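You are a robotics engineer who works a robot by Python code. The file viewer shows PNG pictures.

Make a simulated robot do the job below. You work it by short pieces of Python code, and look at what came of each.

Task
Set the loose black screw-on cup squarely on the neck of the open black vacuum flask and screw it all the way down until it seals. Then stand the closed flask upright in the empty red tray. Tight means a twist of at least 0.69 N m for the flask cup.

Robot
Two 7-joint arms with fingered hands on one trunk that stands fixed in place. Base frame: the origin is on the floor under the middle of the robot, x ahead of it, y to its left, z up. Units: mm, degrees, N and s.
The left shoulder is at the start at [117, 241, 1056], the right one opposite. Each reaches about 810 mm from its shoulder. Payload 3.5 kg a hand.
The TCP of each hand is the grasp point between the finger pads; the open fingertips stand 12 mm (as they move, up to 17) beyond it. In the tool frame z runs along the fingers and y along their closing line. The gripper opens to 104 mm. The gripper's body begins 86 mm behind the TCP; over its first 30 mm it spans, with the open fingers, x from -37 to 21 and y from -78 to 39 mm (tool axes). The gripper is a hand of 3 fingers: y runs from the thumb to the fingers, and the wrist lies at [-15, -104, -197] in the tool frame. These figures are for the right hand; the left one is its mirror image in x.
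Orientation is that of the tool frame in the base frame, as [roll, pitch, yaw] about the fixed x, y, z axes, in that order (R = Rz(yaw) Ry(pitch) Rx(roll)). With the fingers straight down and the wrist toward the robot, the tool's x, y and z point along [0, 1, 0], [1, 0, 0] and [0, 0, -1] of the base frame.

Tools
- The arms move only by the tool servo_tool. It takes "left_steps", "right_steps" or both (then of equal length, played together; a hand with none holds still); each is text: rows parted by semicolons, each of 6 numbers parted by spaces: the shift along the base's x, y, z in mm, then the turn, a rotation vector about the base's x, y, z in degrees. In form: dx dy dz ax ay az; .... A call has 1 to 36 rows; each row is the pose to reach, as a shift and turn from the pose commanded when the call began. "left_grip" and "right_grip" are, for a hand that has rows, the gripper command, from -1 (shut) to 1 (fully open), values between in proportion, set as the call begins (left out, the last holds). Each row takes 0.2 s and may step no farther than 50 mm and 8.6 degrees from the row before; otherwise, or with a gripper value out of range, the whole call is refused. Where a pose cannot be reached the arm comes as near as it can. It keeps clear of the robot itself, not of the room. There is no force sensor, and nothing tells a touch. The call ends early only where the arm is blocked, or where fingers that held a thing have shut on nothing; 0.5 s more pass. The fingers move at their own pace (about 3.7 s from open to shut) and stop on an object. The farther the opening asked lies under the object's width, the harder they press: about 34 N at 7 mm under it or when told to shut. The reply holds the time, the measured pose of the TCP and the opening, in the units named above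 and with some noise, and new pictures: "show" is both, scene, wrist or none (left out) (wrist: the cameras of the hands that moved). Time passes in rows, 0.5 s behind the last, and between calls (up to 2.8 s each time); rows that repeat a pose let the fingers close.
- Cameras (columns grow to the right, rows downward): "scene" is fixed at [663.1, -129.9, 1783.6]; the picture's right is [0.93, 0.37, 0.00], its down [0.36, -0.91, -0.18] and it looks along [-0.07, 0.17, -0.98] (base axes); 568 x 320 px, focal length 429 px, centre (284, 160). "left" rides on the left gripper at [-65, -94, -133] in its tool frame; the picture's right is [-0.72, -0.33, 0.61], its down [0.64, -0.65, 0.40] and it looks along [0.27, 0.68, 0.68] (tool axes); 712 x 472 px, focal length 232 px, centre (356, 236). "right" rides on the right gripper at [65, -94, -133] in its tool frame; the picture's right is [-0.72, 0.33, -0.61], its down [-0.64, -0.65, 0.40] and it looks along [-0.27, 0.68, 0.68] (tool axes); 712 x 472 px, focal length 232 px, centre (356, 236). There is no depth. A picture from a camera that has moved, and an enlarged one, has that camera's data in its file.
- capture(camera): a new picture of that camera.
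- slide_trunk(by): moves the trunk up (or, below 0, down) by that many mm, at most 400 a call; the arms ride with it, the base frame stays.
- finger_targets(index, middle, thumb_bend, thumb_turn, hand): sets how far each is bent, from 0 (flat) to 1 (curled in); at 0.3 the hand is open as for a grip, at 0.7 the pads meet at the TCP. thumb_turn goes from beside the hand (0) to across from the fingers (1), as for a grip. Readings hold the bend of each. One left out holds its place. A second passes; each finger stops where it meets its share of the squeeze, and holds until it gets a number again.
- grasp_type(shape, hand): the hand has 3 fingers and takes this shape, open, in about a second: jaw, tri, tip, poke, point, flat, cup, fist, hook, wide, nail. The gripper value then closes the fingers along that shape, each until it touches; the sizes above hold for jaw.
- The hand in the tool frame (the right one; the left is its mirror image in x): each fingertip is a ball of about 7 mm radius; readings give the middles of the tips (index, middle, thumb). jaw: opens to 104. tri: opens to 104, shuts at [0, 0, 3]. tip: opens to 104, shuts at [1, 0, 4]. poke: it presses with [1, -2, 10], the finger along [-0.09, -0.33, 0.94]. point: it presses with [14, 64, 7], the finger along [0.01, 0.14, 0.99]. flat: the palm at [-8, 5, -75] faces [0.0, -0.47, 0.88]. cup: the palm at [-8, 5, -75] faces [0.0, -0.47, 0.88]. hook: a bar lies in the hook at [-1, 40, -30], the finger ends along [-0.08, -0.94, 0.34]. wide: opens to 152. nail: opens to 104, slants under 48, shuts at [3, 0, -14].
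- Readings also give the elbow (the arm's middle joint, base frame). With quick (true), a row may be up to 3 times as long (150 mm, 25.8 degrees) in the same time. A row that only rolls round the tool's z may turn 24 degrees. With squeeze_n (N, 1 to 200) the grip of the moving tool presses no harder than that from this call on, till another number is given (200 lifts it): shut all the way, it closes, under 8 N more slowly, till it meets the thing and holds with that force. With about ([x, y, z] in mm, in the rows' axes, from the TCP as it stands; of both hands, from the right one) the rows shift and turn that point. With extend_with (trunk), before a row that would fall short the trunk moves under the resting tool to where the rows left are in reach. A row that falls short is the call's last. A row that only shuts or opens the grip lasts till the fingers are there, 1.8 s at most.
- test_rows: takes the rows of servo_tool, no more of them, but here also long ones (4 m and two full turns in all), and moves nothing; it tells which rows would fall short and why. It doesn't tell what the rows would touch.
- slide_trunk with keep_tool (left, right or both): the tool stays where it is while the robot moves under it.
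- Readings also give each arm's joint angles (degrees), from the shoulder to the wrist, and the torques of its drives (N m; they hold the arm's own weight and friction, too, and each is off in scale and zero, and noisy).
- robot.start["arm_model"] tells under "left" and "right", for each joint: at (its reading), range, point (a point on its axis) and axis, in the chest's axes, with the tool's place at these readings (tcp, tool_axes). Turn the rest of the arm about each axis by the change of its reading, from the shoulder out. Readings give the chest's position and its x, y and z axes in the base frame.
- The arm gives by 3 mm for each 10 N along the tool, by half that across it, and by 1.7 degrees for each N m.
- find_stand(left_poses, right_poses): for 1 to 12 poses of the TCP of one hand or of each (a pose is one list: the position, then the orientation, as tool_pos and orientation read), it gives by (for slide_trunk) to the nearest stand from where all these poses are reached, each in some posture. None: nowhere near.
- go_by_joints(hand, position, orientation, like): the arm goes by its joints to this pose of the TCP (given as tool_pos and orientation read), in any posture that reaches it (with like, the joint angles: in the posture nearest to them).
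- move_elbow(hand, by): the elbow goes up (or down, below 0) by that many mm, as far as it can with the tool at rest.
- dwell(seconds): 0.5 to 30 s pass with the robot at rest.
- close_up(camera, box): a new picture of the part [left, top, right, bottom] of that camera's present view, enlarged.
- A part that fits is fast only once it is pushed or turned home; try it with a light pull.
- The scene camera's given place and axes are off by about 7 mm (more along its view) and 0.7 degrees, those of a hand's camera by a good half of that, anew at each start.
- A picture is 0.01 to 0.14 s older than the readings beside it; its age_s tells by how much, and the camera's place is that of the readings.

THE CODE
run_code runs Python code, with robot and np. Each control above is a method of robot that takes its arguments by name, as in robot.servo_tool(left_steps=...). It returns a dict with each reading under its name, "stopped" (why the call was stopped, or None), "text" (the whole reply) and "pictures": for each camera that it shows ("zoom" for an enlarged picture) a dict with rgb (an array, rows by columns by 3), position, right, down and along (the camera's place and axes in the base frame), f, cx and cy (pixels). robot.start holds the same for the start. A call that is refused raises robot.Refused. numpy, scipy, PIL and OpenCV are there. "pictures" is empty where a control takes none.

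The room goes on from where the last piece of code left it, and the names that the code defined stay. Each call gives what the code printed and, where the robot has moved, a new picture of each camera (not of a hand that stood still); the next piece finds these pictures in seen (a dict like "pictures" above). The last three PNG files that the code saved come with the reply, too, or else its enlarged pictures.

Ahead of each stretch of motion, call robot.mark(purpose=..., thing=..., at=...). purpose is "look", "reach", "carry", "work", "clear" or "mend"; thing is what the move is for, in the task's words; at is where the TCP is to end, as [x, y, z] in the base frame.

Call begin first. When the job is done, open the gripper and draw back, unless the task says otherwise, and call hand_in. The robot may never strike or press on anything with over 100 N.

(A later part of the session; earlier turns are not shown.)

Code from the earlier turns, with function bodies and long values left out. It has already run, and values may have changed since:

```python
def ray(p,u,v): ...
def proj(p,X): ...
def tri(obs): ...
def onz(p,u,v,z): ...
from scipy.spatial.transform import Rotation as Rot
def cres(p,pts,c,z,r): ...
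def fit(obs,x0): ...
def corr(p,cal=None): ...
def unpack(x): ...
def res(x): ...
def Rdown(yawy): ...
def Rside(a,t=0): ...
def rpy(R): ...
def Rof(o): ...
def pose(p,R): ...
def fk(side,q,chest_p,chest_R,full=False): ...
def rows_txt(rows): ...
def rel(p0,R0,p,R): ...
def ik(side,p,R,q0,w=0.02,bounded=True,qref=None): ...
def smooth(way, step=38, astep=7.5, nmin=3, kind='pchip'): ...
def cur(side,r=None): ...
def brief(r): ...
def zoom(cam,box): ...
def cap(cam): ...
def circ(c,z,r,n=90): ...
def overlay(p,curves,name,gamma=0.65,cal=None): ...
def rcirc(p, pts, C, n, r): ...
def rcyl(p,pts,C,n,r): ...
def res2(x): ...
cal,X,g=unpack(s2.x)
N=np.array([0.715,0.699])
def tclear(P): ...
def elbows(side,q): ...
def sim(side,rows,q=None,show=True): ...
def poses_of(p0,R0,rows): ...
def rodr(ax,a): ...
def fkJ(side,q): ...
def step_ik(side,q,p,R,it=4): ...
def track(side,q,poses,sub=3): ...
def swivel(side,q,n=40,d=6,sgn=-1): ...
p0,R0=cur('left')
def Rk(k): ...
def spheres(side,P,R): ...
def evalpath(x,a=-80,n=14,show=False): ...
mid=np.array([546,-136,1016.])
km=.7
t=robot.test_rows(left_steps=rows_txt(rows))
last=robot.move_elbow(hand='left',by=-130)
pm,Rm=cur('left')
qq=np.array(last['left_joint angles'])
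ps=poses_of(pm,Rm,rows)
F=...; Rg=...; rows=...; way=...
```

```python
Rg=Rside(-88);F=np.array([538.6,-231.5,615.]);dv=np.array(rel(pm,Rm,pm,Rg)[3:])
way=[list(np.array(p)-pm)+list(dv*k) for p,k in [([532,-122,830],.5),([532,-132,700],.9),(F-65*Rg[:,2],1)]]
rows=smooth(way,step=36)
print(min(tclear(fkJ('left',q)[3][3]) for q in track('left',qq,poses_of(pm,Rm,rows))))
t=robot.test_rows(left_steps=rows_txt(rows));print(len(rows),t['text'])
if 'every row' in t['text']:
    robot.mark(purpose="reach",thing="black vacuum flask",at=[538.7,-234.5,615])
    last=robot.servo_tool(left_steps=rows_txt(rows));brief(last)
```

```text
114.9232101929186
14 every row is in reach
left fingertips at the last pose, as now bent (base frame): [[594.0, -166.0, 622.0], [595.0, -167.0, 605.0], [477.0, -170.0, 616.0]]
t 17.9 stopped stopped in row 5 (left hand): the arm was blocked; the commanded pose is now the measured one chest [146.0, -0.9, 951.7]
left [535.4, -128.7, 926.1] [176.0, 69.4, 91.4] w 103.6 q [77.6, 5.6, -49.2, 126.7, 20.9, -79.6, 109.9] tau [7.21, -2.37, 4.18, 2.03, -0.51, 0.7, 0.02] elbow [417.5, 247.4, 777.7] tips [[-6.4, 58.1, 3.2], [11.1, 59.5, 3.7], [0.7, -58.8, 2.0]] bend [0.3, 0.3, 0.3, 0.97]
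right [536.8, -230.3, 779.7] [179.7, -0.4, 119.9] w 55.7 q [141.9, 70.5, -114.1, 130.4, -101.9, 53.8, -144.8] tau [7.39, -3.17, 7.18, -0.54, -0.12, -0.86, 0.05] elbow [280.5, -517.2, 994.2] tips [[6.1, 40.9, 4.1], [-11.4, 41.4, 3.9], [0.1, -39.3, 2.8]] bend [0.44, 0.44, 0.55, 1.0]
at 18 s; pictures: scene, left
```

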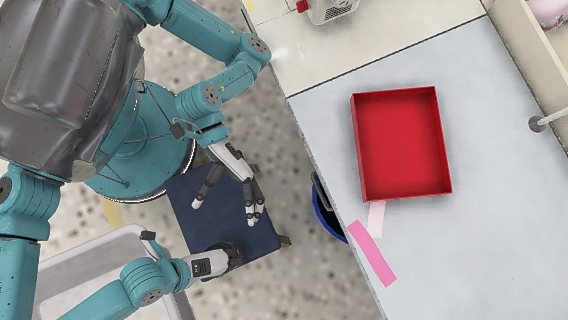

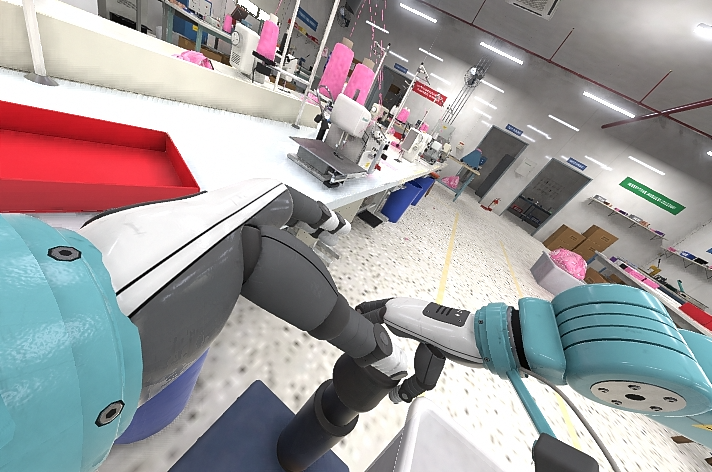

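```python
cp=np.array(last['chest position']);cR=np.array(last['chest axes']).T
e2=zoom('scene',[190,0,368,100])
qn=np.array(last['left_joint angles']);pn,Rn=cur('left')
pr,RRr=cur('right');Cs,rs=spheres('right',pr,RRr)
Cs=np.vstack([Cs,[[538.6,-231.5,z] for z in range(490,800,20)]]);rs=np.concatenate([rs,np.full(len(Cs)-len(rs),38)])
sw=swivel('left',qn,10,4)
for q in sw: E=fkJ('left',q)[3][3];print(q.round(),E.round(),round(tclear(E)))
def dh(P,R):
    Cl,rl=spheres('left',P,R);return round((np.linalg.norm(Cl[:,None]-Cs,axis=2)-rl[:,None]-rs).min())
def jpath(qa,qb,n=8):
    for k in np.linspace(0,1,n+1):
        q=qa+(qb-qa)*k;P,R,J,pts,_a=fkJ('left',q);print('  ',P.round(),q.round(),pts[3].round(),round(tclear(pts[3])),dh(P,R))
qa=sw[6]
for T in (np.array([532,-125,730.]),F-65*Rg[:,2]):
    qb=track('left',qa,[(T,Rg)],20)[-1];print(T);jpath(qa,qb)
```

```text
[ 76.   4. -48. 127.  20. -81. 107.] [413. 239. 771.] 68
[ 74.   2. -46. 127.  20. -81. 105.] [408. 231. 764.] 77
[ 72.   1. -45. 127.  19. -82. 102.] [402. 222. 757.] 87
[ 70.  -1. -43. 127.  18. -83. 100.] [396. 214. 751.] 97
[ 69.  -3. -42. 127.  17. -84.  97.] [390. 204. 745.] 108
[ 67.  -5. -40. 127.  16. -85.  95.] [384. 195. 740.] 119
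[ 66.  -7. -39. 127.  15. -85.  92.] [378. 186. 735.] 130
[ 64.  -9. -38. 127.  14. -86.  90.] [371. 176. 731.] 142
[ 62. -11. -37. 127.  13. -87.  87.] [364. 166. 728.] 154
[ 61. -13. -35. 127.  12. -87.  84.] [357. 156. 725.] 166
[ 532. -125.  730.]
   [ 534. -127.  926.] [ 66.  -7. -39. 127.  15. -85.  92.] [378. 186. 735.] 130 61
   [ 543. -134.  906.] [ 62.  -5. -40. 124.  16. -77.  91.] [364. 196. 720.] 133 61
   [ 550. -139.  884.] [ 58.  -3. -41. 122.  16. -69.  91.] [349. 207. 706.] 136 53
   [ 554. -142.  860.] [ 54.  -1. -42. 120.  17. -60.  90.] [333. 218. 693.] 140 38
   [ 555. -142.  835.] [ 50.   2. -42. 118.  17. -52.  89.] [316. 229. 681.] 145 28
   [ 554. -141.  809.] [ 46.   4. -43. 116.  18. -44.  89.] [298. 240. 672.] 150 27
   [ 550. -138.  783.] [ 42.   6. -44. 113.  18. -35.  88.] [279. 250. 663.] 156 33
   [ 542. -133.  756.] [ 39.   8. -45. 111.  18. -27.  87.] [259. 261. 657.] 162 39
   [ 532. -125.  730.] [ 35.  10. -46. 109.  19. -19.  87.] [239. 272. 652.] 169 57
[ 536.33 -166.54  615.  ]
   [ 534. -127.  926.] [ 66.  -7. -39. 127.  15. -85.  92.] [378. 186. 735.] 130 61
   [ 553. -146.  900.] [ 62.  -6. -41. 121.  15. -74.  92.] [364. 192. 721.] 136 47
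   [ 568. -161.  868.] [ 58.  -4. -43. 115.  15. -63.  92.] [350. 198. 708.] 141 27
   [ 579. -173.  831.] [ 55.  -3. -44. 109.  14. -52.  91.] [335. 205. 696.] 148 22
   [ 584. -180.  791.] [ 51.  -2. -46. 103.  14. -40.  91.] [319. 211. 685.] 155 1
   [ 583. -183.  747.] [ 48.  -0. -48.  98.  14. -29.  91.] [302. 217. 675.] 162 -2
   [ 575. -182.  703.] [ 44.   1. -50.  92.  13. -18.  90.] [284. 224. 666.] 171 3
   [ 559. -176.  658.] [ 40.   2. -51.  86.  13.  -6.  90.] [266. 230. 658.] 179 16
   [ 536. -167.  615.] [ 37.   4. -53.  80.  13.   5.  90.] [247. 237. 652.] 188 32
at 18 s; pictures: 126_zoom.png
```

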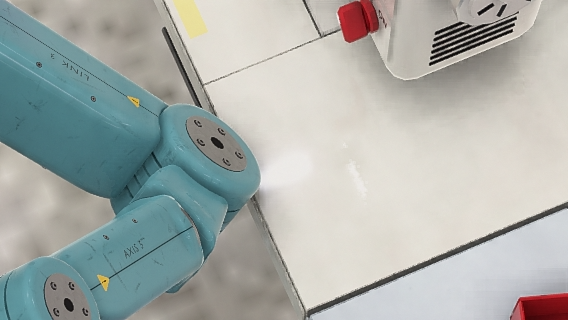

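```python
robot.mark(purpose="mend",thing="black vacuum flask",at=pn.tolist())
last=robot.move_elbow(hand='left',by=-36);brief(last)
cp=np.array(last['chest position']);cR=np.array(last['chest axes']).T
qa=np.array(last['left_joint angles'])
T=np.array([528,-120,720.]);qb=track('left',qa,[(T,Rg)],20)[-1]
qb=swivel('left',qb,2,4)[-1];jpath(qa,qb)
```

```text
t 18.8 stopped stopped (left hand): the arm was blocked; the commanded pose is now the measured one chest [145.5, -1.1, 951.7]
left [534.0, -127.7, 926.4] [176.5, 69.4, 91.9] w 103.6 q [76.9, 5.0, -48.7, 126.7, 20.7, -80.0, 109.1] tau [10.95, -1.17, 4.15, 2.17, -0.54, 0.75, 0.02] elbow [419.0, 245.3, 775.0] tips [[-6.4, 58.1, 3.2], [11.1, 59.5, 3.7], [0.7, -58.8, 2.0]] bend [0.3, 0.3, 0.3, 0.97]
right [537.5, -230.7, 779.6] [179.8, -0.4, 119.8] w 55.7 q [141.9, 70.5, -114.1, 130.3, -101.9, 53.8, -144.8] tau [7.76, -3.15, 7.47, -0.54, -0.12, -0.84, 0.06] elbow [282.2, -513.4, 991.8] tips [[6.1, 40.9, 4.1], [-11.4, 41.4, 3.9], [0.1, -39.3, 2.8]] bend [0.44, 0.44, 0.55, 0.99]
   [ 533. -128.  926.] [ 77.   5. -49. 127.  21. -80. 109.] [416. 244. 776.] 64 60
   [ 545. -132.  907.] [ 72.   6. -49. 124.  19. -72. 109.] [400. 251. 755.] 69 63
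   [ 555. -134.  885.] [ 67.   7. -49. 122.  17. -64. 108.] [383. 257. 735.] 77 55
   [ 561. -135.  861.] [ 62.   9. -50. 120.  15. -56. 108.] [364. 263. 718.] 86 47
   [ 564. -134.  835.] [ 57.  10. -50. 118.  13. -48. 107.] [344. 269. 702.] 96 40
   [ 563. -132.  807.] [ 52.  11. -50. 115.  11. -40. 107.] [322. 276. 688.] 107 41
   [ 556. -129.  778.] [ 48.  12. -50. 113.   9. -32. 106.] [299. 282. 676.] 119 46
   [ 545. -125.  749.] [ 43.  13. -51. 111.   7. -24. 106.] [275. 288. 666.] 132 51
   [ 528. -120.  720.] [ 38.  15. -51. 109.   5. -16. 105.] [251. 294. 659.] 145 66
at 19 s; pictures: scene
```

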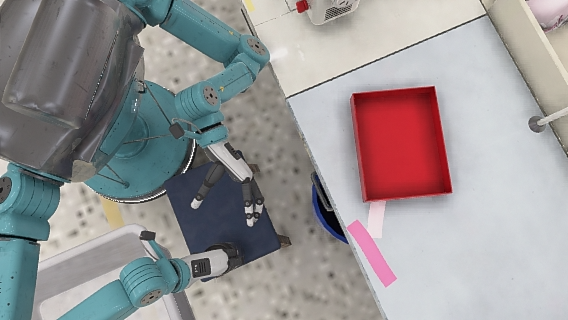

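```python
def eclear(q):
    P,R,J,pts,axs=fkJ('left',q);a=axs[3];e1=np.cross(a,[0,0,1.]);e1/=np.linalg.norm(e1);e2_=np.cross(a,e1)
    th=np.linspace(0,2*np.pi,48,endpoint=False);ring=44*(np.outer(np.cos(th),e1)+np.outer(np.sin(th),e2_))
    Q=np.vstack([pts[3]+ring+a*h for h in np.linspace(-48,48,13)])
    d=522-Q[:,:2]@N;dz=Q[:,2]-762
    return round(float(np.where((d>0)|(dz>0),np.hypot(np.maximum(d,0),np.maximum(dz,0)),np.maximum(d,dz)).min()),1)
pn,Rn=cur('left');qa=np.array(last['left_joint angles']);Pm,Rm_=fkJ('left',qa)[:2]
print('now',eclear(qa),fkJ('left',qa)[4][3])
for d in ([0,-30,20],[0,-35,35],[10,-40,30],[-20,-30,20],[0,0,40]):
    q=track('left',qa,[(Pm+d,Rm_)],5)[-1];sw=swivel('left',q,10,4)
    print(d,eclear(q),fkJ('left',q)[3][3].round(),dh(Pm+d,Rm_),'down',[eclear(x) for x in sw],'up',[eclear(x) for x in swivel('left',q,5,4,1)])
```

```text
now 1.5 [-0.41 -0.66 -0.63]
[0, -30, 20] 25.2 [426. 213. 795.] 41 down [23.2, 25.1, 33.7, 44.8, 56.4, 68.4, 80.8, 93.6, 106.7, 120.1] up [26.4, 26.9, 26.6, 25.4, 23.6]
[0, -35, 35] 35.9 [432. 204. 807.] 45 down [34.2, 33.1, 37.7, 46.8, 58.0, 69.9, 82.2, 94.9, 107.9, 121.1] up [36.8, 36.9, 36.2, 34.6, 32.8]
[10, -40, 30] 35.4 [431. 203. 805.] 46 down [33.6, 32.7, 37.9, 47.3, 58.6, 70.4, 82.7, 95.3, 108.3, 121.5] up [36.4, 36.6, 35.9, 34.5, 32.3]
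[-20, -30, 20] 26.7 [424. 208. 792.] 30 down [24.7, 29.1, 38.9, 50.2, 61.9, 74.1, 86.7, 99.7, 113.0, 126.6] up [28.1, 28.7, 28.6, 27.7, 26.0]
[0, 0, 40] 22.0 [433. 231. 805.] 71 down [21.0, 19.2, 19.0, 26.7, 37.6, 49.3, 61.3, 73.7, 86.3, 99.2] up [22.2, 21.5, 20.2, 18.2, 20.9]
at 19 s; pictures: none, as the robot has not moved
```

```python
d=np.array([8,-38,35.]);rows=smooth([list(d)+[0,0,0]],step=25)
t=robot.test_rows(left_steps=rows_txt(rows));print(len(rows),t['text'])
robot.mark(purpose="mend",thing="black vacuum flask",at=(pn+d).tolist())
last=robot.servo_tool(left_steps=rows_txt(rows));brief(last)
cp=np.array(last['chest position']);cR=np.array(last['chest axes']).T
qa=np.array(last['left_joint angles']);print(eclear(qa))
sw=swivel('left',qa,10,4)
for q in sw: print(q.round(),fkJ('left',q)[3][3].round(),eclear(q))
def jpath(qa,qb,n=8):
    for k in np.linspace(0,1,n+1):
        q=qa+(qb-qa)*k;P,R,J,pts,_a=fkJ('left',q);print('  ',P.round(),q.round(),pts[3].round(),eclear(q),dh(P,R))
T=np.array([520,-112,730.])
qb=track('left',sw[7],[(T,Rg)],20)[-1]
print('direct');jpath(qa,qb);print('tucked first');jpath(sw[7],qb)
```

```text
5 every row is in reach
left fingertips at the last pose, as now bent (base frame): [[602.0, -164.0, 968.0], [602.0, -159.0, 952.0], [485.0, -172.0, 960.0]]
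t 20.2 stopped None chest [147.8, 0.4, 953.5]
left [542.9, -165.0, 962.6] [176.5, 69.2, 91.7] w 103.6 q [89.0, 1.3, -53.1, 118.3, 23.4, -79.3, 116.3] tau [11.27, -2.23, 4.88, 1.58, -0.72, 0.63, 0.06] elbow [448.1, 224.7, 832.5] tips [[-6.4, 58.1, 3.2], [11.1, 59.5, 3.7], [0.7, -58.8, 2.0]] bend [0.3, 0.3, 0.3, 0.97]
right [538.5, -229.7, 779.5] [179.8, -0.4, 119.8] w 55.7 q [142.0, 70.5, -114.0, 130.4, -101.9, 53.9, -144.8] tau [7.44, -2.89, 7.36, -0.5, -0.16, -0.92, 0.08] elbow [279.7, -514.8, 992.9] tips [[6.1, 40.9, 4.1], [-11.4, 41.4, 3.9], [0.1, -39.3, 2.8]] bend [0.44, 0.44, 0.55, 0.99]
36.8
[ 87.  -0. -51. 118.  22. -80. 114.] [443. 218. 824.] 37.6
[ 85.  -2. -50. 118.  22. -81. 111.] [438. 210. 816.] 37.5
[ 83.  -3. -48. 118.  21. -82. 109.] [433. 202. 808.] 36.5
[ 82.  -5. -47. 118.  20. -83. 107.] [428. 194. 801.] 34.8
[ 80.  -7. -45. 118.  18. -84. 104.] [423. 186. 794.] 33.6
[ 78.  -8. -44. 118.  17. -85. 102.] [417. 178. 788.] 38.1
[ 76. -10. -43. 118.  16. -85.  99.] [411. 169. 782.] 46.9
[ 75. -12. -41. 118.  15. -86.  97.] [405. 160. 777.] 58.1
[ 73. -14. -40. 118.  14. -87.  94.] [398. 151. 773.] 70.0
[ 72. -16. -39. 118.  13. -87.  92.] [391. 142. 768.] 82.3
direct
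   [ 543. -164.  963.] [ 89.   1. -53. 118.  23. -79. 116.] [447. 225. 832.] 36.8 51
   [ 552. -165.  938.] [ 82.   3. -52. 118.  22. -72. 114.] [431. 233. 799.] 18.1 46
   [ 558. -162.  911.] [ 75.   4. -52. 117.  21. -64. 111.] [412. 242. 769.] -0.6 37
   [ 562. -158.  883.] [ 68.   6. -51. 116.  19. -56. 108.] [389. 250. 741.] 3.8 34
   [ 562. -152.  853.] [ 61.   8. -50. 115.  18. -49. 105.] [363. 259. 716.] 17.2 27
   [ 559. -144.  822.] [ 55.   9. -50. 115.  17. -41. 103.] [334. 267. 695.] 33.0 25
   [ 550. -134.  791.] [ 48.  11. -49. 114.  15. -33. 100.] [303. 276. 677.] 50.7 36
   [ 538. -124.  760.] [ 41.  12. -48. 113.  14. -26.  97.] [270. 284. 664.] 70.1 46
   [ 520. -112.  730.] [ 34.  14. -48. 112.  13. -18.  94.] [235. 293. 655.] 90.6 68
tucked first
   [ 543. -164.  963.] [ 75. -12. -41. 118.  15. -86.  97.] [405. 160. 777.] 58.1 51
   [ 556. -163.  937.] [ 70.  -9. -42. 118.  15. -78.  96.] [392. 176. 754.] 56.5 45
   [ 566. -160.  909.] [ 65.  -5. -43. 117.  14. -69.  96.] [375. 193. 732.] 57.0 32
   [ 571. -156.  880.] [ 59.  -2. -44. 116.  14. -61.  96.] [357. 209. 712.] 59.2 30
   [ 571. -150.  849.] [ 54.   1. -44. 115.  14. -52.  96.] [335. 226. 694.] 63.1 36
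   [ 566. -142.  818.] [ 49.   4. -45. 115.  14. -44.  95.] [312. 243. 680.] 68.5 33
   [ 556. -133.  788.] [ 44.   7. -46. 114.  13. -35.  95.] [288. 260. 668.] 75.0 41
   [ 540. -123.  758.] [ 39.  11. -47. 113.  13. -27.  95.] [262. 276. 660.] 82.5 48
   [ 520. -112.  730.] [ 34.  14. -48. 112.  13. -18.  94.] [235. 293. 655.] 90.6 68
at 20 s; pictures: scene, left
```

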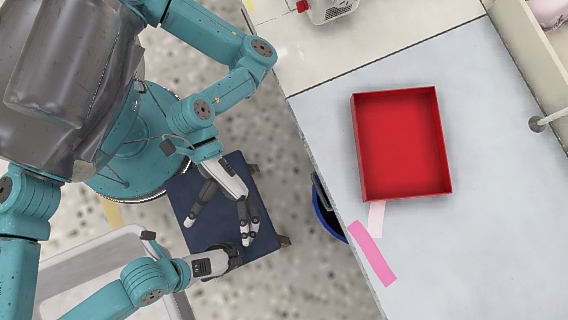

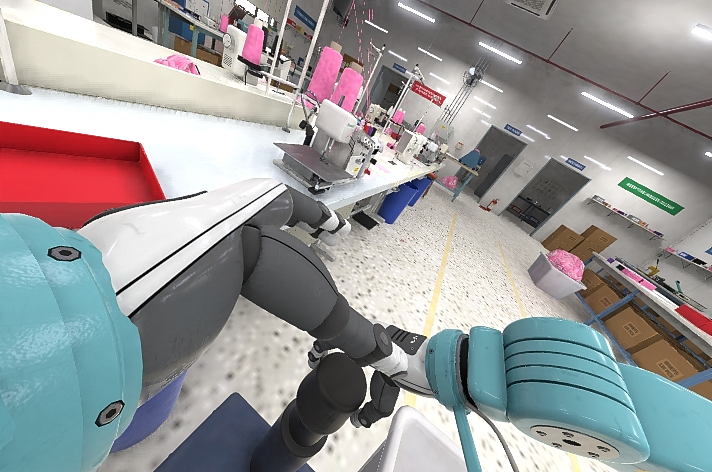

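```python
last=robot.move_elbow(hand='left',by=-64);brief(last)
cp=np.array(last['chest position']);cR=np.array(last['chest axes']).T
qa=np.array(last['left_joint angles'])
for T in (np.array([520,-112,730.]),np.array([528,-120,700.]),np.array([530,-120,780.])):
    qb=track('left',qa,[(T,Rg)],20)[-1];print(T);jpath(qa,qb)
```

```text
t 21.1 stopped None chest [147.9, 0.3, 953.3]
left [542.8, -164.8, 962.4] [176.5, 69.3, 91.6] w 103.6 q [73.4, -13.5, -39.9, 118.3, 14.0, -86.8, 94.3] tau [9.95, -3.82, 2.57, 2.42, -0.38, 0.81, 0.0] elbow [397.3, 151.5, 771.8] tips [[-6.4, 58.1, 3.2], [11.1, 59.5, 3.7], [0.7, -58.8, 2.0]] bend [0.3, 0.3, 0.3, 0.97]
right [538.5, -229.8, 779.3] [179.8, -0.4, 119.9] w 55.7 q [142.0, 70.5, -114.0, 130.4, -101.8, 53.9, -144.8] tau [7.98, -2.5, 7.58, -0.7, -0.08, -0.8, 0.07] elbow [282.7, -516.4, 993.1] tips [[6.1, 40.9, 4.1], [-11.4, 41.4, 3.9], [0.1, -39.3, 2.8]] bend [0.44, 0.44, 0.55, 0.99]
[ 520. -112.  730.]
   [ 543. -164.  963.] [ 73. -14. -40. 118.  14. -87.  94.] [399. 152. 773.] 68.5 52
   [ 556. -163.  937.] [ 68. -10. -41. 118.  14. -78.  94.] [386. 169. 750.] 66.4 45
   [ 565. -160.  909.] [ 63.  -7. -42. 117.  14. -70.  93.] [370. 186. 728.] 66.3 32
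   [ 569. -156.  879.] [ 58.  -3. -42. 116.  15. -61.  93.] [352. 203. 709.] 68.0 30
   [ 569. -151.  848.] [ 53.  -0. -43. 115.  15. -53.  93.] [331. 220. 692.] 71.3 33
   [ 564. -143.  817.] [ 48.   3. -44. 115.  15. -44.  92.] [308. 238. 677.] 76.0 30
   [ 554. -134.  787.] [ 43.   7. -45. 114.  15. -35.  92.] [283. 255. 666.] 82.0 40
   [ 539. -124.  758.] [ 38.  10. -46. 113.  15. -27.  91.] [258. 272. 658.] 88.8 47
   [ 520. -112.  730.] [ 33.  13. -47. 113.  15. -18.  91.] [232. 289. 653.] 96.2 68
[ 528. -120.  700.]
   [ 543. -164.  963.] [ 73. -14. -40. 118.  14. -87.  94.] [399. 152. 773.] 68.5 52
   [ 559. -166.  935.] [ 68. -10. -41. 117.  14. -77.  94.] [386. 169. 750.] 66.6 42
   [ 570. -166.  905.] [ 64.  -7. -42. 115.  14. -68.  93.] [371. 185. 729.] 66.5 24
   [ 576. -164.  872.] [ 59.  -4. -43. 113.  14. -59.  93.] [353. 202. 710.] 68.2 21
   [ 577. -160.  837.] [ 54.  -1. -44. 112.  15. -49.  93.] [333. 218. 693.] 71.4 29
   [ 573. -153.  802.] [ 49.   3. -45. 110.  15. -40.  92.] [310. 235. 679.] 76.0 30
   [ 564. -144.  767.] [ 44.   6. -46. 109.  15. -31.  92.] [287. 252. 667.] 81.8 35
   [ 549. -133.  733.] [ 39.   9. -47. 107.  15. -21.  91.] [262. 268. 659.] 88.4 51
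   [ 528. -120.  700.] [ 34.  12. -48. 105.  15. -12.  91.] [236. 285. 654.] 95.7 67
[ 530. -120.  780.]
   [ 543. -164.  963.] [ 73. -14. -40. 118.  14. -87.  94.] [399. 152. 773.] 68.5 52
   [ 553. -162.  942.] [ 69. -11. -40. 118.  14. -80.  94.] [387. 167. 752.] 67.3 47
   [ 559. -160.  919.] [ 64.  -8. -41. 118.  15. -72.  93.] [373. 181. 732.] 67.7 39
   [ 563. -156.  896.] [ 60.  -5. -42. 118.  15. -65.  93.] [357. 196. 714.] 69.5 35
   [ 563. -151.  872.] [ 55.  -2. -42. 118.  15. -58.  93.] [339. 210. 698.] 72.7 38
   [ 559. -145.  848.] [ 50.   1. -43. 118.  16. -50.  92.] [319. 225. 684.] 77.1 32
   [ 553. -138.  825.] [ 46.   4. -43. 117.  16. -43.  92.] [297. 240. 672.] 82.6 30
   [ 543. -129.  802.] [ 41.   6. -44. 117.  16. -36.  91.] [275. 255. 663.] 88.9 36
   [ 530. -120.  780.] [ 37.   9. -44. 117.  17. -29.  91.] [251. 270. 656.] 95.9 48
at 21 s; pictures: scene
```

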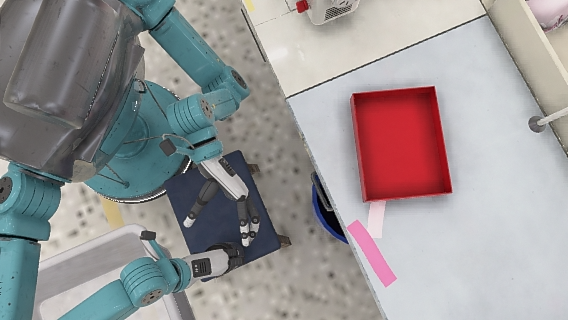

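```python
T=np.array([520,-112,730.]);qb=track('left',qa,[(T,Rg)],20)[-1]
robot.mark(purpose="reach",thing="black vacuum flask",at=[538.7,-234.5,615])
o=rpy(Rg);print(o,np.abs(Rof(o)-Rg).max())
last=robot.go_by_joints(hand='left',position=T.tolist(),orientation=[float(v) for v in o],like=[float(v) for v in qb]);brief(last)
cp=np.array(last['chest position']);cR=np.array(last['chest axes']).T
qa=np.array(last['left_joint angles']);pm,Rm=cur('left')
rows=smooth([rel(pm,Rm,[528,-128,668],Rg),rel(pm,Rm,F-62*Rg[:,2],Rg)],step=32);ps=poses_of(pm,Rm,rows)
for (P,R),q in zip(ps,track('left',qa,ps)):
    print(P.round(),q.round(),fkJ('left',q)[3][3].round(),eclear(q),dh(P,R),[eclear(x) for x in swivel('left',q,8,10,1)])
print(robot.test_rows(left_steps=rows_txt(rows))['text'])
```

```text
[88. 90.  0.] 1.6653345369377348e-16
t 23.0 stopped stopped (left hand): the arm was blocked; the commanded pose is now the measured one chest [147.7, -0.6, 952.9]
left [382.8, -199.1, 864.6] [172.9, 65.3, 43.3] w 103.6 q [75.0, 4.3, -58.6, 119.3, 57.3, -56.3, 75.8] tau [7.31, -2.8, 4.74, 2.27, 0.01, 0.93, -0.03] elbow [412.7, 239.1, 766.4] tips [[-6.4, 58.1, 3.2], [11.1, 59.5, 3.7], [0.7, -58.8, 2.0]] bend [0.3, 0.3, 0.3, 0.97]
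right [538.1, -229.9, 779.6] [179.7, -0.4, 119.9] w 55.7 q [141.9, 70.5, -114.1, 130.4, -101.9, 53.8, -144.8] tau [7.17, -3.08, 7.35, -0.86, -0.18, -0.93, 0.08] elbow [282.7, -516.4, 993.1] tips [[6.1, 40.9, 4.1], [-10.8, 41.4, 3.9], [-1.6, -37.9, 2.8]] bend [0.44, 0.44, 0.55, 1.0]
[ 393. -190.  856.] [ 71.   7. -58. 122.  54. -54.  77.] [398. 253. 750.] -4.2 3 [-3.1, -3.0, -5.6, 13.3, 37.5, 60.6, 81.8, 100.4]
[ 413. -174.  838.] [ 64.  11. -57. 124.  47. -50.  78.] [371. 274. 725.] -0.1 29 [-17.0, -16.0, -15.2, -17.7, -4.4, 15.0, 33.4, 50.7]
[ 436. -158.  816.] [ 56.  14. -55. 125.  40. -44.  80.] [337. 291. 700.] 14.0 21 [-6.9, -24.4, -23.4, -22.5, -23.1, -25.9, -18.5, -3.2]
[ 457. -146.  794.] [ 48.  15. -53. 123.  34. -38.  80.] [303. 297. 681.] 34.7 17 [14.3, -3.2, -18.2, -30.6, -27.5, -27.6, -27.5, -27.6]
[ 475. -138.  772.] [ 42.  15. -51. 120.  30. -32.  80.] [274. 295. 667.] 58.1 26 [39.3, 22.6, 8.0, -5.1, -16.7, -27.2, -31.2, -30.0]
[ 491. -133.  749.] [ 37.  14. -49. 117.  26. -26.  80.] [251. 289. 658.] 80.6 36 [64.1, 49.3, 35.9, 23.5, 12.1, 1.2, -9.1, -19.0]
[ 505. -130.  727.] [ 34.  12. -48. 112.  24. -20.  80.] [235. 282. 653.] 98.6 46 [85.2, 73.0, 61.7, 51.0, 40.7, 30.7, 20.7, 10.7]
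[ 516. -128.  705.] [ 32.  11. -47. 107.  24. -15.  79.] [227. 276. 650.] 109.5 53 [99.5, 90.4, 81.8, 73.6, 65.5, 57.3, 49.0, 40.2]
[ 524. -128.  682.] [ 32.  10. -48. 102.  24. -10.  79.] [227. 274. 650.] 111.4 58 [105.1, 99.2, 93.7, 88.3, 83.0, 77.5, 71.7, 65.5]
[ 530. -130.  660.] [ 34.  11. -50.  96.  25.  -4.  79.] [234. 274. 652.] 105.5 59 [102.7, 100.0, 97.6, 95.1, 92.7, 90.1, 87.4, 84.4]
[ 534. -146.  638.] [ 36.   8. -52.  89.  25.   0.  79.] [243. 260. 652.] 109.2 47 [108.8, 108.5, 108.0, 107.4, 106.6, 105.3, 102.9, 97.3]
[ 536. -162.  623.] [ 37.   5. -54.  83.  25.   4.  79.] [249. 245. 653.] 115.6 35 [113.0, 110.1, 106.5, 102.1, 96.2, 88.0, 76.6, 62.1]
[ 536. -170.  615.] [ 37.   4. -54.  80.  24.   6.  79.] [251. 237. 654.] 119.1 30 [115.4, 111.3, 106.3, 100.3, 92.7, 82.8, 70.4, 56.2]
every row is in reach
left fingertips at the last pose, as now bent (base frame): [[596.0, -171.0, 622.0], [597.0, -173.0, 605.0], [479.0, -175.0, 616.0]]
at 23 s; pictures: scene, left
```

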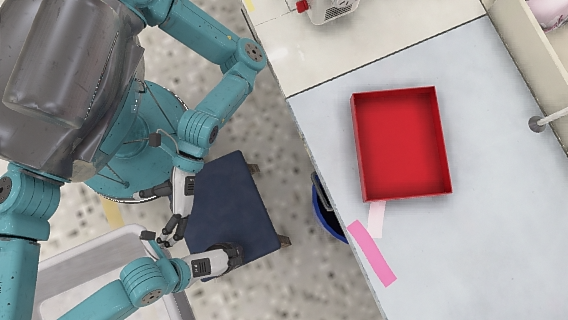

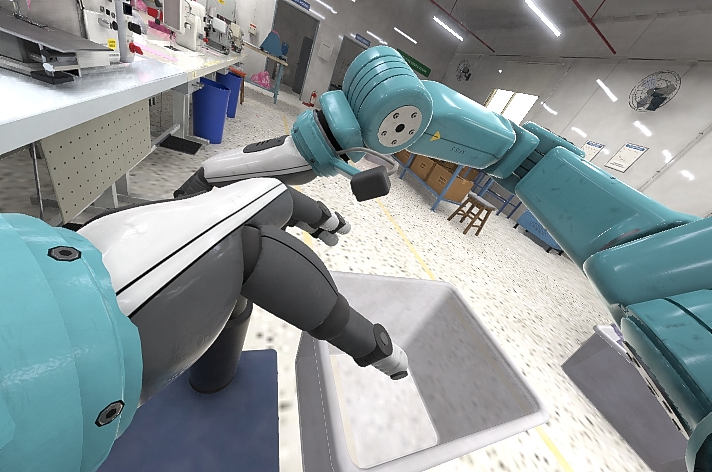

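```python
cp0,cR0=cp.copy(),cR.copy()
def trunk(dz):
    k=dz/110;return cp0+k*np.array([-48.7,0,108.1]),Rot.from_euler('y',-8.4*k,degrees=True).as_matrix()@cR0
def worst(q):
    return min([eclear(x) for x in swivel('left',q,14,9,1)+swivel('left',q,8,9,-1)]+[eclear(q)])
qL=np.array(last['left_joint angles']);qR=np.array(last['right_joint angles'])
PL,RL=fkJ('left',qL)[:2];PR,RR_=fkJ('right',qR)[:2];print('wrist',fkJ('left',qL)[3][5],eclear(qL),worst(qL))
for dz in (5,10,20,40,60,80,100):
    cp,cR=trunk(dz);qL=step_ik('left',qL,PL,RL);qR=step_ik('right',qR,PR,RR_)
    print(dz,qL.round(),fkJ('left',qL)[3][3].round(),eclear(qL),worst(qL),qR.round())
Rg=Rside(-80,22);F=np.array([538.6,-231.5,620.])
dv=np.array(rel(PL,RL,PL,Rg)[3:])
way=[list(np.array(p)-PL)+list(dv*k) for p,k in [([405,-165,805],.25),([490,-135,715],.75),(F-65*Rg[:,2],1),(F+5*Rg[:,2],1)]]
rw=smooth(way,step=34);ps=poses_of(PL,RL,rw)
for (P,R),q in zip(ps,track('left',qL,ps)):
    print(P.round(),q.round(),fkJ('left',q)[3][3].round(),eclear(q),worst(q),dh(P,R))
qLg=q
qq=track('right',qR,[(np.array([538.6,-231.5,710]),Rdown(30))],5)[-1]
for y,q in zip(range(20,-331,-10),track('right',qq,[(np.array([538.6,-231.5,710]),Rdown(y)) for y in range(20,-331,-10)],2)):
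    if y%30==0: print(y,q.round(),fkJ('right',q)[3][3].round())
cp,cR=cp0.copy(),cR0.copy()
e3=zoom('scene',[100,170,296,280])
```

```text
wrist [421.29  11.1  928.61] 3.1 0.5
5 [ 74.   5. -59. 119.  57. -56.  75.] [407. 240. 769.] 4.6 3.7 [ 141.   70. -115.  130. -103.   53. -145.]
10 [ 73.   5. -59. 118.  58. -55.  74.] [403. 242. 772.] 7.5 7.1 [ 140.   70. -115.  130. -104.   52. -144.]
20 [ 72.   6. -60. 117.  58. -53.  72.] [396. 246. 779.] 14.6 14.0 [ 138.   69. -116.  129. -105.   51. -144.]
40 [ 69.   7. -62. 115.  59. -50.  69.] [383. 253. 794.] 28.4 27.0 [ 134.   68. -118.  127. -109.   47. -143.]
60 [ 67.   9. -63. 112.  61. -47.  65.] [371. 259. 810.] 43.3 39.6 [ 130.   66. -120.  125. -112.   44. -142.]
80 [ 65.   9. -64. 110.  63. -44.  61.] [359. 264. 827.] 59.0 55.0 [ 126.   64. -122.  122. -115.   41. -140.]
100 [ 62.  10. -66. 106.  66. -40.  56.] [347. 268. 844.] 75.5 71.5 [ 122.   62. -123.  119. -118.   38. -139.]
[ 386. -193.  855.] [ 60.  12. -66. 108.  63. -39.  58.] [339. 276. 836.] 69.8 65.8 -3
[ 393. -180.  833.] [ 56.  15. -65. 110.  57. -38.  60.] [320. 291. 822.] 60.3 57.3 25
[ 404. -166.  807.] [ 50.  17. -64. 110.  49. -35.  63.] [296. 302. 805.] 50.7 50.7 39
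[ 420. -155.  783.] [ 44.  17. -61. 110.  42. -33.  66.] [272. 305. 790.] 53.1 47.4 29
[ 444. -145.  761.] [ 39.  16. -58. 107.  35. -31.  68.] [249. 301. 777.] 69.9 45.9 25
[ 468. -138.  739.] [ 34.  14. -54. 103.  28. -29.  70.] [230. 289. 766.] 94.1 46.2 29
[ 489. -135.  716.] [ 30.  10. -50.  98.  22. -27.  71.] [212. 271. 758.] 122.2 48.4 37
[ 505. -141.  689.] [ 26.   4. -46.  91.  14. -23.  71.] [193. 239. 751.] 162.3 55.2 40
[ 520. -157.  662.] [ 23.  -5. -41.  82.   6. -17.  71.] [179. 197. 751.] 204.8 69.4 36
[ 529. -176.  641.] [ 24. -10. -38.  72.   3. -12.  70.] [184. 168. 758.] 220.3 157.9 27
[ 536. -202.  627.] [ 27. -16. -36.  61.   0.  -6.  69.] [198. 140. 769.] 229.3 198.9 13
[ 539. -224.  621.] [ 30. -21. -34.  51.  -2.  -2.  68.] [208. 117. 782.] 238.0 231.7 7
[ 539. -236.  618.] [ 31. -24. -31.  46.  -3.   1.  67.] [214. 104. 791.] 242.6 241.0 1
0 [ 102.   55. -113.  120. -147.   60.  -93.] [ 315. -474. 1019.]
-30 [  98.   46. -108.  118. -143.   84.  -67.] [ 348. -439. 1003.]
-60 [  94.   37. -102.  108. -132.  102.  -45.] [ 374. -399.  985.]
-90 [  91.   29.  -94.   94. -120.  113.  -26.] [ 388. -365.  967.]
-120 [  87.   24.  -86.   78. -110.  119.   -7.] [ 394. -340.  953.]
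-150 [  85.   22.  -78.   64. -102.  121.   13.] [ 395. -327.  944.]
-180 [ 83.  23. -69.  56. -94. 118.  35.] [ 390. -333.  937.]
-210 [ 78.  28. -61.  59. -87. 110.  60.] [ 373. -363.  926.]
-240 [ 71.  37. -53.  71. -83.  95.  87.] [ 339. -405.  911.]
-270 [ 62.  46. -48.  86. -86.  77. 115.] [ 296. -445.  902.]
-300 [  55.   54.  -47.  102. -101.   60.  152.] [ 259. -472.  904.]
-330 [  49.   55.  -45.  114. -130.   60.  197.] [ 241. -476.  895.]
at 23 s; pictures: 137_zoom.png
```

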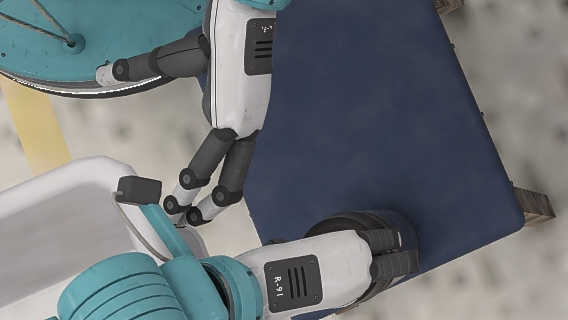

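```python
robot.mark(purpose="mend",thing="black vacuum flask",at=cur('left')[0].tolist())
last=robot.slide_trunk(by=90,keep_tool='both');brief(last);print(last['chest axes'],last['trunk travel left (down, up)'])
cp=np.array(last['chest position']);cR=np.array(last['chest axes']).T
pr,RRr=cur('right');Cs,rs=spheres('right',pr,RRr)
Cs=np.vstack([Cs,[[538.6,-231.5,z] for z in range(490,800,20)]]);rs=np.concatenate([rs,np.full(len(Cs)-len(rs),38)])
PL,RL=cur('left');qL=np.array(last['left_joint angles'])
for a,tt in ((-88,22),(-92,22),(-84,22)):
    Rg=Rside(a,tt);dv=np.array(rel(PL,RL,PL,Rg)[3:])
    way=[list(np.array(p)-PL)+list(dv*k) for p,k in [([402,-160,808],.25),([492,-130,715],.75),(F-65*Rg[:,2],1),(F+8*Rg[:,2],1)]]
    rw=smooth(way,step=34);ps=poses_of(PL,RL,rw);o=track('left',qL,ps)
    print(a,tt,o[-1].round(),min(worst(q) for q in o),[dh(P,R) for P,R in ps],robot.test_rows(left_steps=rows_txt(rw))['text'].split('\n')[0])
```

```text
t 25.1 stopped None chest [107.1, 1.1, 1039.8]
left [383.7, -200.9, 866.8] [173.3, 65.4, 43.7] w 103.6 q [63.7, 9.7, -65.0, 107.9, 64.8, -42.2, 58.6] tau [10.17, -2.98, 5.01, 3.6, 0.03, 0.84, 0.06] elbow [350.7, 265.6, 835.4] tips [[-6.4, 58.1, 3.2], [11.1, 59.5, 3.7], [0.7, -58.8, 2.0]] bend [0.3, 0.3, 0.3, 0.97]
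right [538.6, -229.5, 779.1] [179.8, -0.4, 119.8] w 55.7 q [123.9, 63.0, -121.6, 120.4, -115.8, 40.0, -140.0] tau [9.54, -1.19, 7.73, 0.51, -0.2, -0.78, 0.09] elbow [282.4, -494.7, 1066.3] tips [[6.1, 40.9, 4.1], [-10.8, 41.4, 3.9], [1.0, -39.5, 2.4]] bend [0.44, 0.44, 0.55, 0.99]
[[0.9546, 0.0, -0.2979], [0.0, 1.0, 0.0], [0.2979, 0.0, 0.9546]] [-136.0, 618.0]
-88 22 [ 40. -16. -49.  48.  19.  -2.  65.] 34.3 [-6, 24, 44, 33, 27, 30, 37, 39, 36, 26, 11, 6, 0] every row is in reach
-92 22 [ 46. -12. -60.  46.  35.   0.  61.] 34.4 [-7, 20, 46, 35, 28, 26, 30, 36, 37, 34, 24, 10, 6, 0] every row is in reach
-84 22 [ 35. -20. -40.  49.   5.  -3.  68.] 34.1 [-6, 24, 44, 34, 29, 32, 40, 42, 37, 26, 12, 7, 0] every row is in reach
at 25 s; pictures: scene
```

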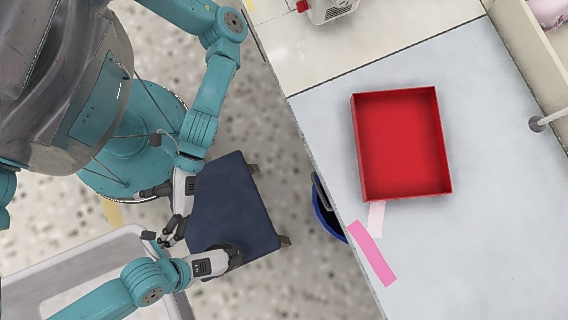

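```python
Rg=Rside(-88,22);dv=np.array(rel(PL,RL,PL,Rg)[3:])
way=[list(np.array(p)-PL)+list(dv*k) for p,k in [([402,-160,808],.25),([492,-130,715],.75),(F-60*Rg[:,2],1)]]
rows=smooth(way,step=32)
t=robot.test_rows(left_steps=rows_txt(rows));print(len(rows),t['text'])
if 'every row' in t['text']:
    robot.mark(purpose="reach",thing="black vacuum flask",at=[538.7,-234.5,619])
    last=robot.servo_tool(left_steps=rows_txt(rows));brief(last)
```

```text
12 every row is in reach
left fingertips at the last pose, as now bent (base frame): [[595.0, -178.0, 646.0], [596.0, -173.0, 630.0], [478.0, -179.0, 641.0]]
t 27.9 stopped None chest [106.3, -0.7, 1041.6]
left [537.3, -175.3, 641.4] [179.8, 68.4, 91.7] w 103.6 q [34.7, -2.8, -48.5, 70.2, 23.7, -11.6, 63.7] tau [7.24, -4.98, 1.73, 5.81, -0.08, 0.81, -0.03] elbow [235.6, 205.3, 756.2] tips [[-6.4, 58.1, 3.2], [11.1, 59.5, 3.7], [0.7, -58.8, 2.0]] bend [0.3, 0.3, 0.3, 0.97]
right [538.7, -229.5, 779.1] [179.8, -0.4, 119.8] w 55.7 q [123.4, 62.8, -121.8, 120.1, -116.3, 39.6, -139.8] tau [9.02, -1.26, 7.72, -0.03, -0.05, -0.9, 0.02] elbow [283.3, -498.4, 1065.5] tips [[6.1, 40.9, 4.1], [-10.8, 41.4, 3.9], [1.0, -39.5, 2.4]] bend [0.44, 0.44, 0.55, 0.99]
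at 28 s; pictures: scene, left
```

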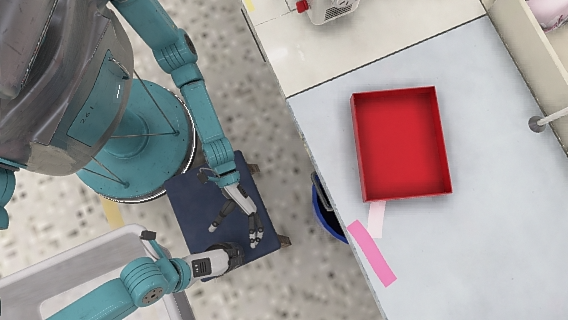

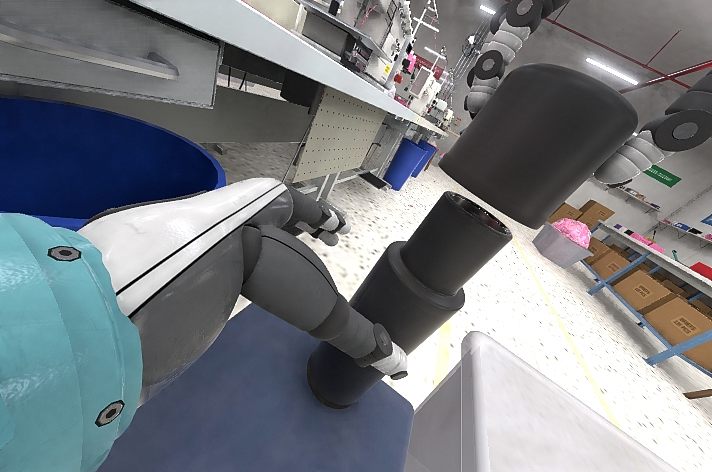

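```python
cp=np.array(last['chest position']);cR=np.array(last['chest axes']).T
l5a=zoom('left',[400,55,670,234]);l5b=zoom('left',[240,185,585,414]);r5=zoom('right',[200,220,420,366]);rd5=last
def flaskc(g): return [circ(g[:2],g[4],g[15]),circ(g[:2],g[6],g[15]),circ(g[:2],g[8],g[9]),circ(g[:2],g[10],g[11])]
pr,RRr=cur('right')
cupc=[circ(pr[:2],pr[2]-42,37.5),circ(pr[:2],pr[2]+14,34.2)]
overlay(l5a,flaskc(g)+cupc,'a.png');overlay(l5b,flaskc(g)+cupc,'b.png');overlay(r5,flaskc(g)+cupc,'c.png')
```

```text
at 28 s; pictures: a.png, b.png, c.png
```

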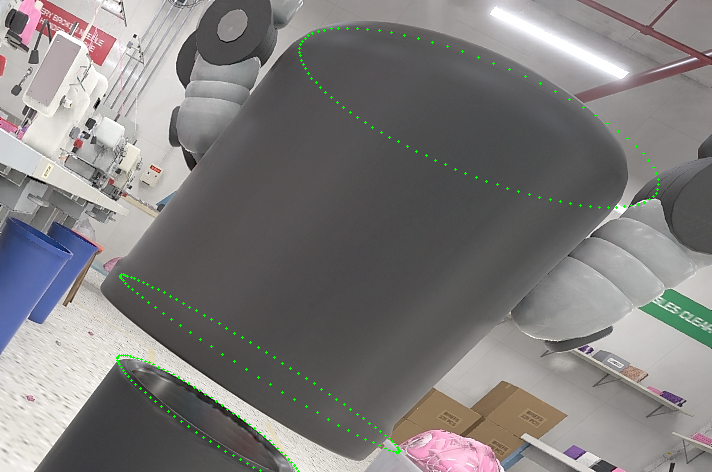

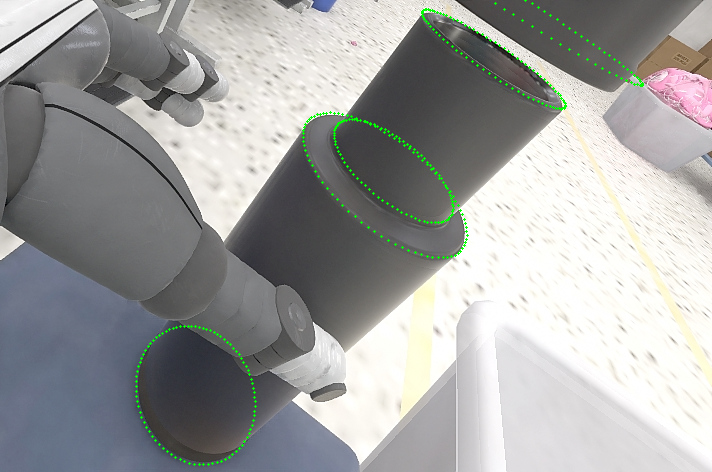

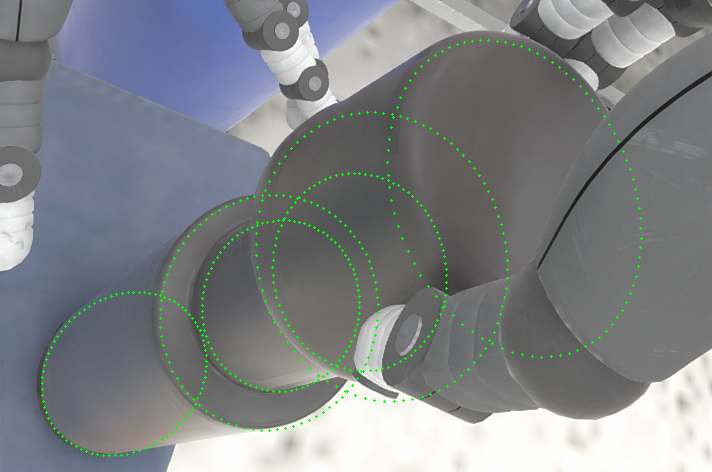

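```python
PL,RL=cur('left');tl_=np.array([538.0,-231.5,620])+2.5*Rg[:,2]
rows=smooth([rel(PL,RL,tl_,Rg)],step=20)
t=robot.test_rows(left_steps=rows_txt(rows));print(len(rows),t['text'])
if 'every row' in t['text']:
    robot.mark(purpose="reach",thing="black vacuum flask",at=tl_.tolist())
    last=robot.servo_tool(left_steps=rows_txt(rows));brief(last)
    if last['stopped'] is None and np.linalg.norm(cur('left')[0]-tl_)<2.5:
        last=robot.servo_tool(left_steps="0 0 0 0 0 0",left_grip=-1);brief(last)
print(tl_)
```

```text
6 every row is in reach
left fingertips at the last pose, as now bent (base frame): [[596.0, -236.0, 624.0], [597.0, -231.0, 607.0], [479.0, -238.0, 619.0]]
t 29.6 stopped None chest [105.4, -0.9, 1042.9]
left [537.4, -233.5, 620.2] [-179.6, 67.9, 92.4] w 103.6 q [39.3, -14.1, -50.0, 50.3, 10.8, -2.9, 74.0] tau [8.51, -6.0, 0.72, 5.2, 0.13, 0.88, -0.07] elbow [249.6, 143.2, 775.6] tips [[-6.4, 58.1, 3.2], [11.1, 59.5, 3.7], [0.7, -58.8, 2.0]] bend [0.3, 0.3, 0.3, 0.97]
right [538.5, -229.5, 779.5] [179.8, -0.4, 119.8] w 55.7 q [123.2, 62.7, -121.8, 120.0, -116.3, 39.5, -139.8] tau [8.69, -1.98, 7.33, -0.04, -0.22, -0.92, 0.11] elbow [282.7, -496.0, 1068.6] tips [[6.1, 40.9, 4.1], [-10.8, 41.4, 3.9], [0.1, -39.1, 3.0]] bend [0.44, 0.44, 0.55, 1.0]
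t 31.7 stopped None chest [105.6, -1.0, 1042.9]
left [537.8, -233.6, 619.9] [-179.8, 67.8, 92.3] w 60.0 q [39.4, -14.2, -50.0, 50.3, 10.7, -3.0, 74.2] tau [7.71, -5.9, 0.91, 5.07, -0.06, 0.78, 0.0] elbow [249.6, 143.2, 775.6] tips [[-6.9, 38.7, 3.8], [11.0, 40.3, 2.9], [-0.6, -40.1, 3.2]] bend [0.45, 0.45, 0.49, 0.99]
right [538.7, -229.5, 779.1] [179.8, -0.4, 119.8] w 55.7 q [123.2, 62.7, -121.8, 120.0, -116.3, 39.5, -139.8] tau [9.15, -1.41, 7.65, 0.27, -0.08, -0.88, 0.07] elbow [284.0, -496.6, 1067.7] tips [[6.1, 40.9, 4.1], [-10.7, 41.3, 4.0], [0.1, -39.1, 3.0]] bend [0.44, 0.44, 0.55, 0.99]
[ 538.08 -233.82  619.06]
at 32 s; pictures: scene, left
```

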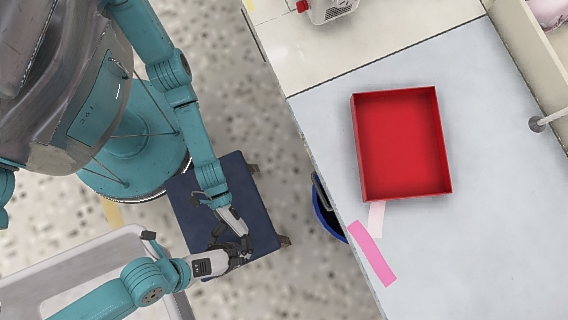

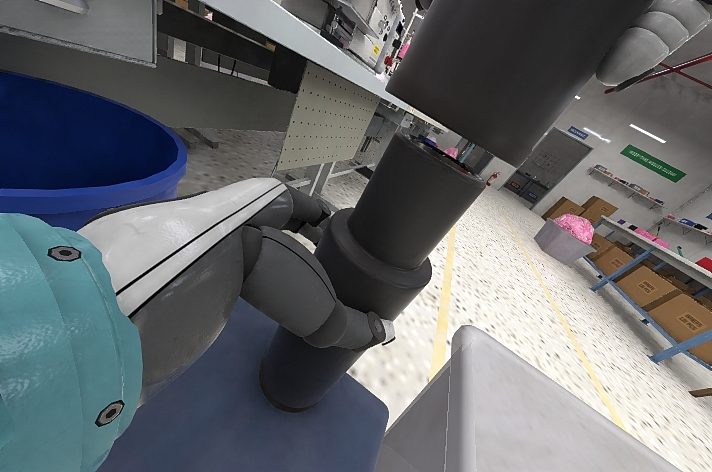

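```python
l6a=zoom('left',[340,0,640,199]);l6b=zoom('left',[290,125,530,284]);l6c=zoom('left',[220,255,460,414]);r6=zoom('right',[200,220,420,366]);s6=zoom('scene',[184,235,264,280]);rd6=last
overlay(l6a,flaskc(g),'a.png');overlay(l6b,flaskc(g),'b.png');overlay(r6,flaskc(g),'c.png')
```

```text
at 32 s; pictures: a.png, b.png, c.png
```

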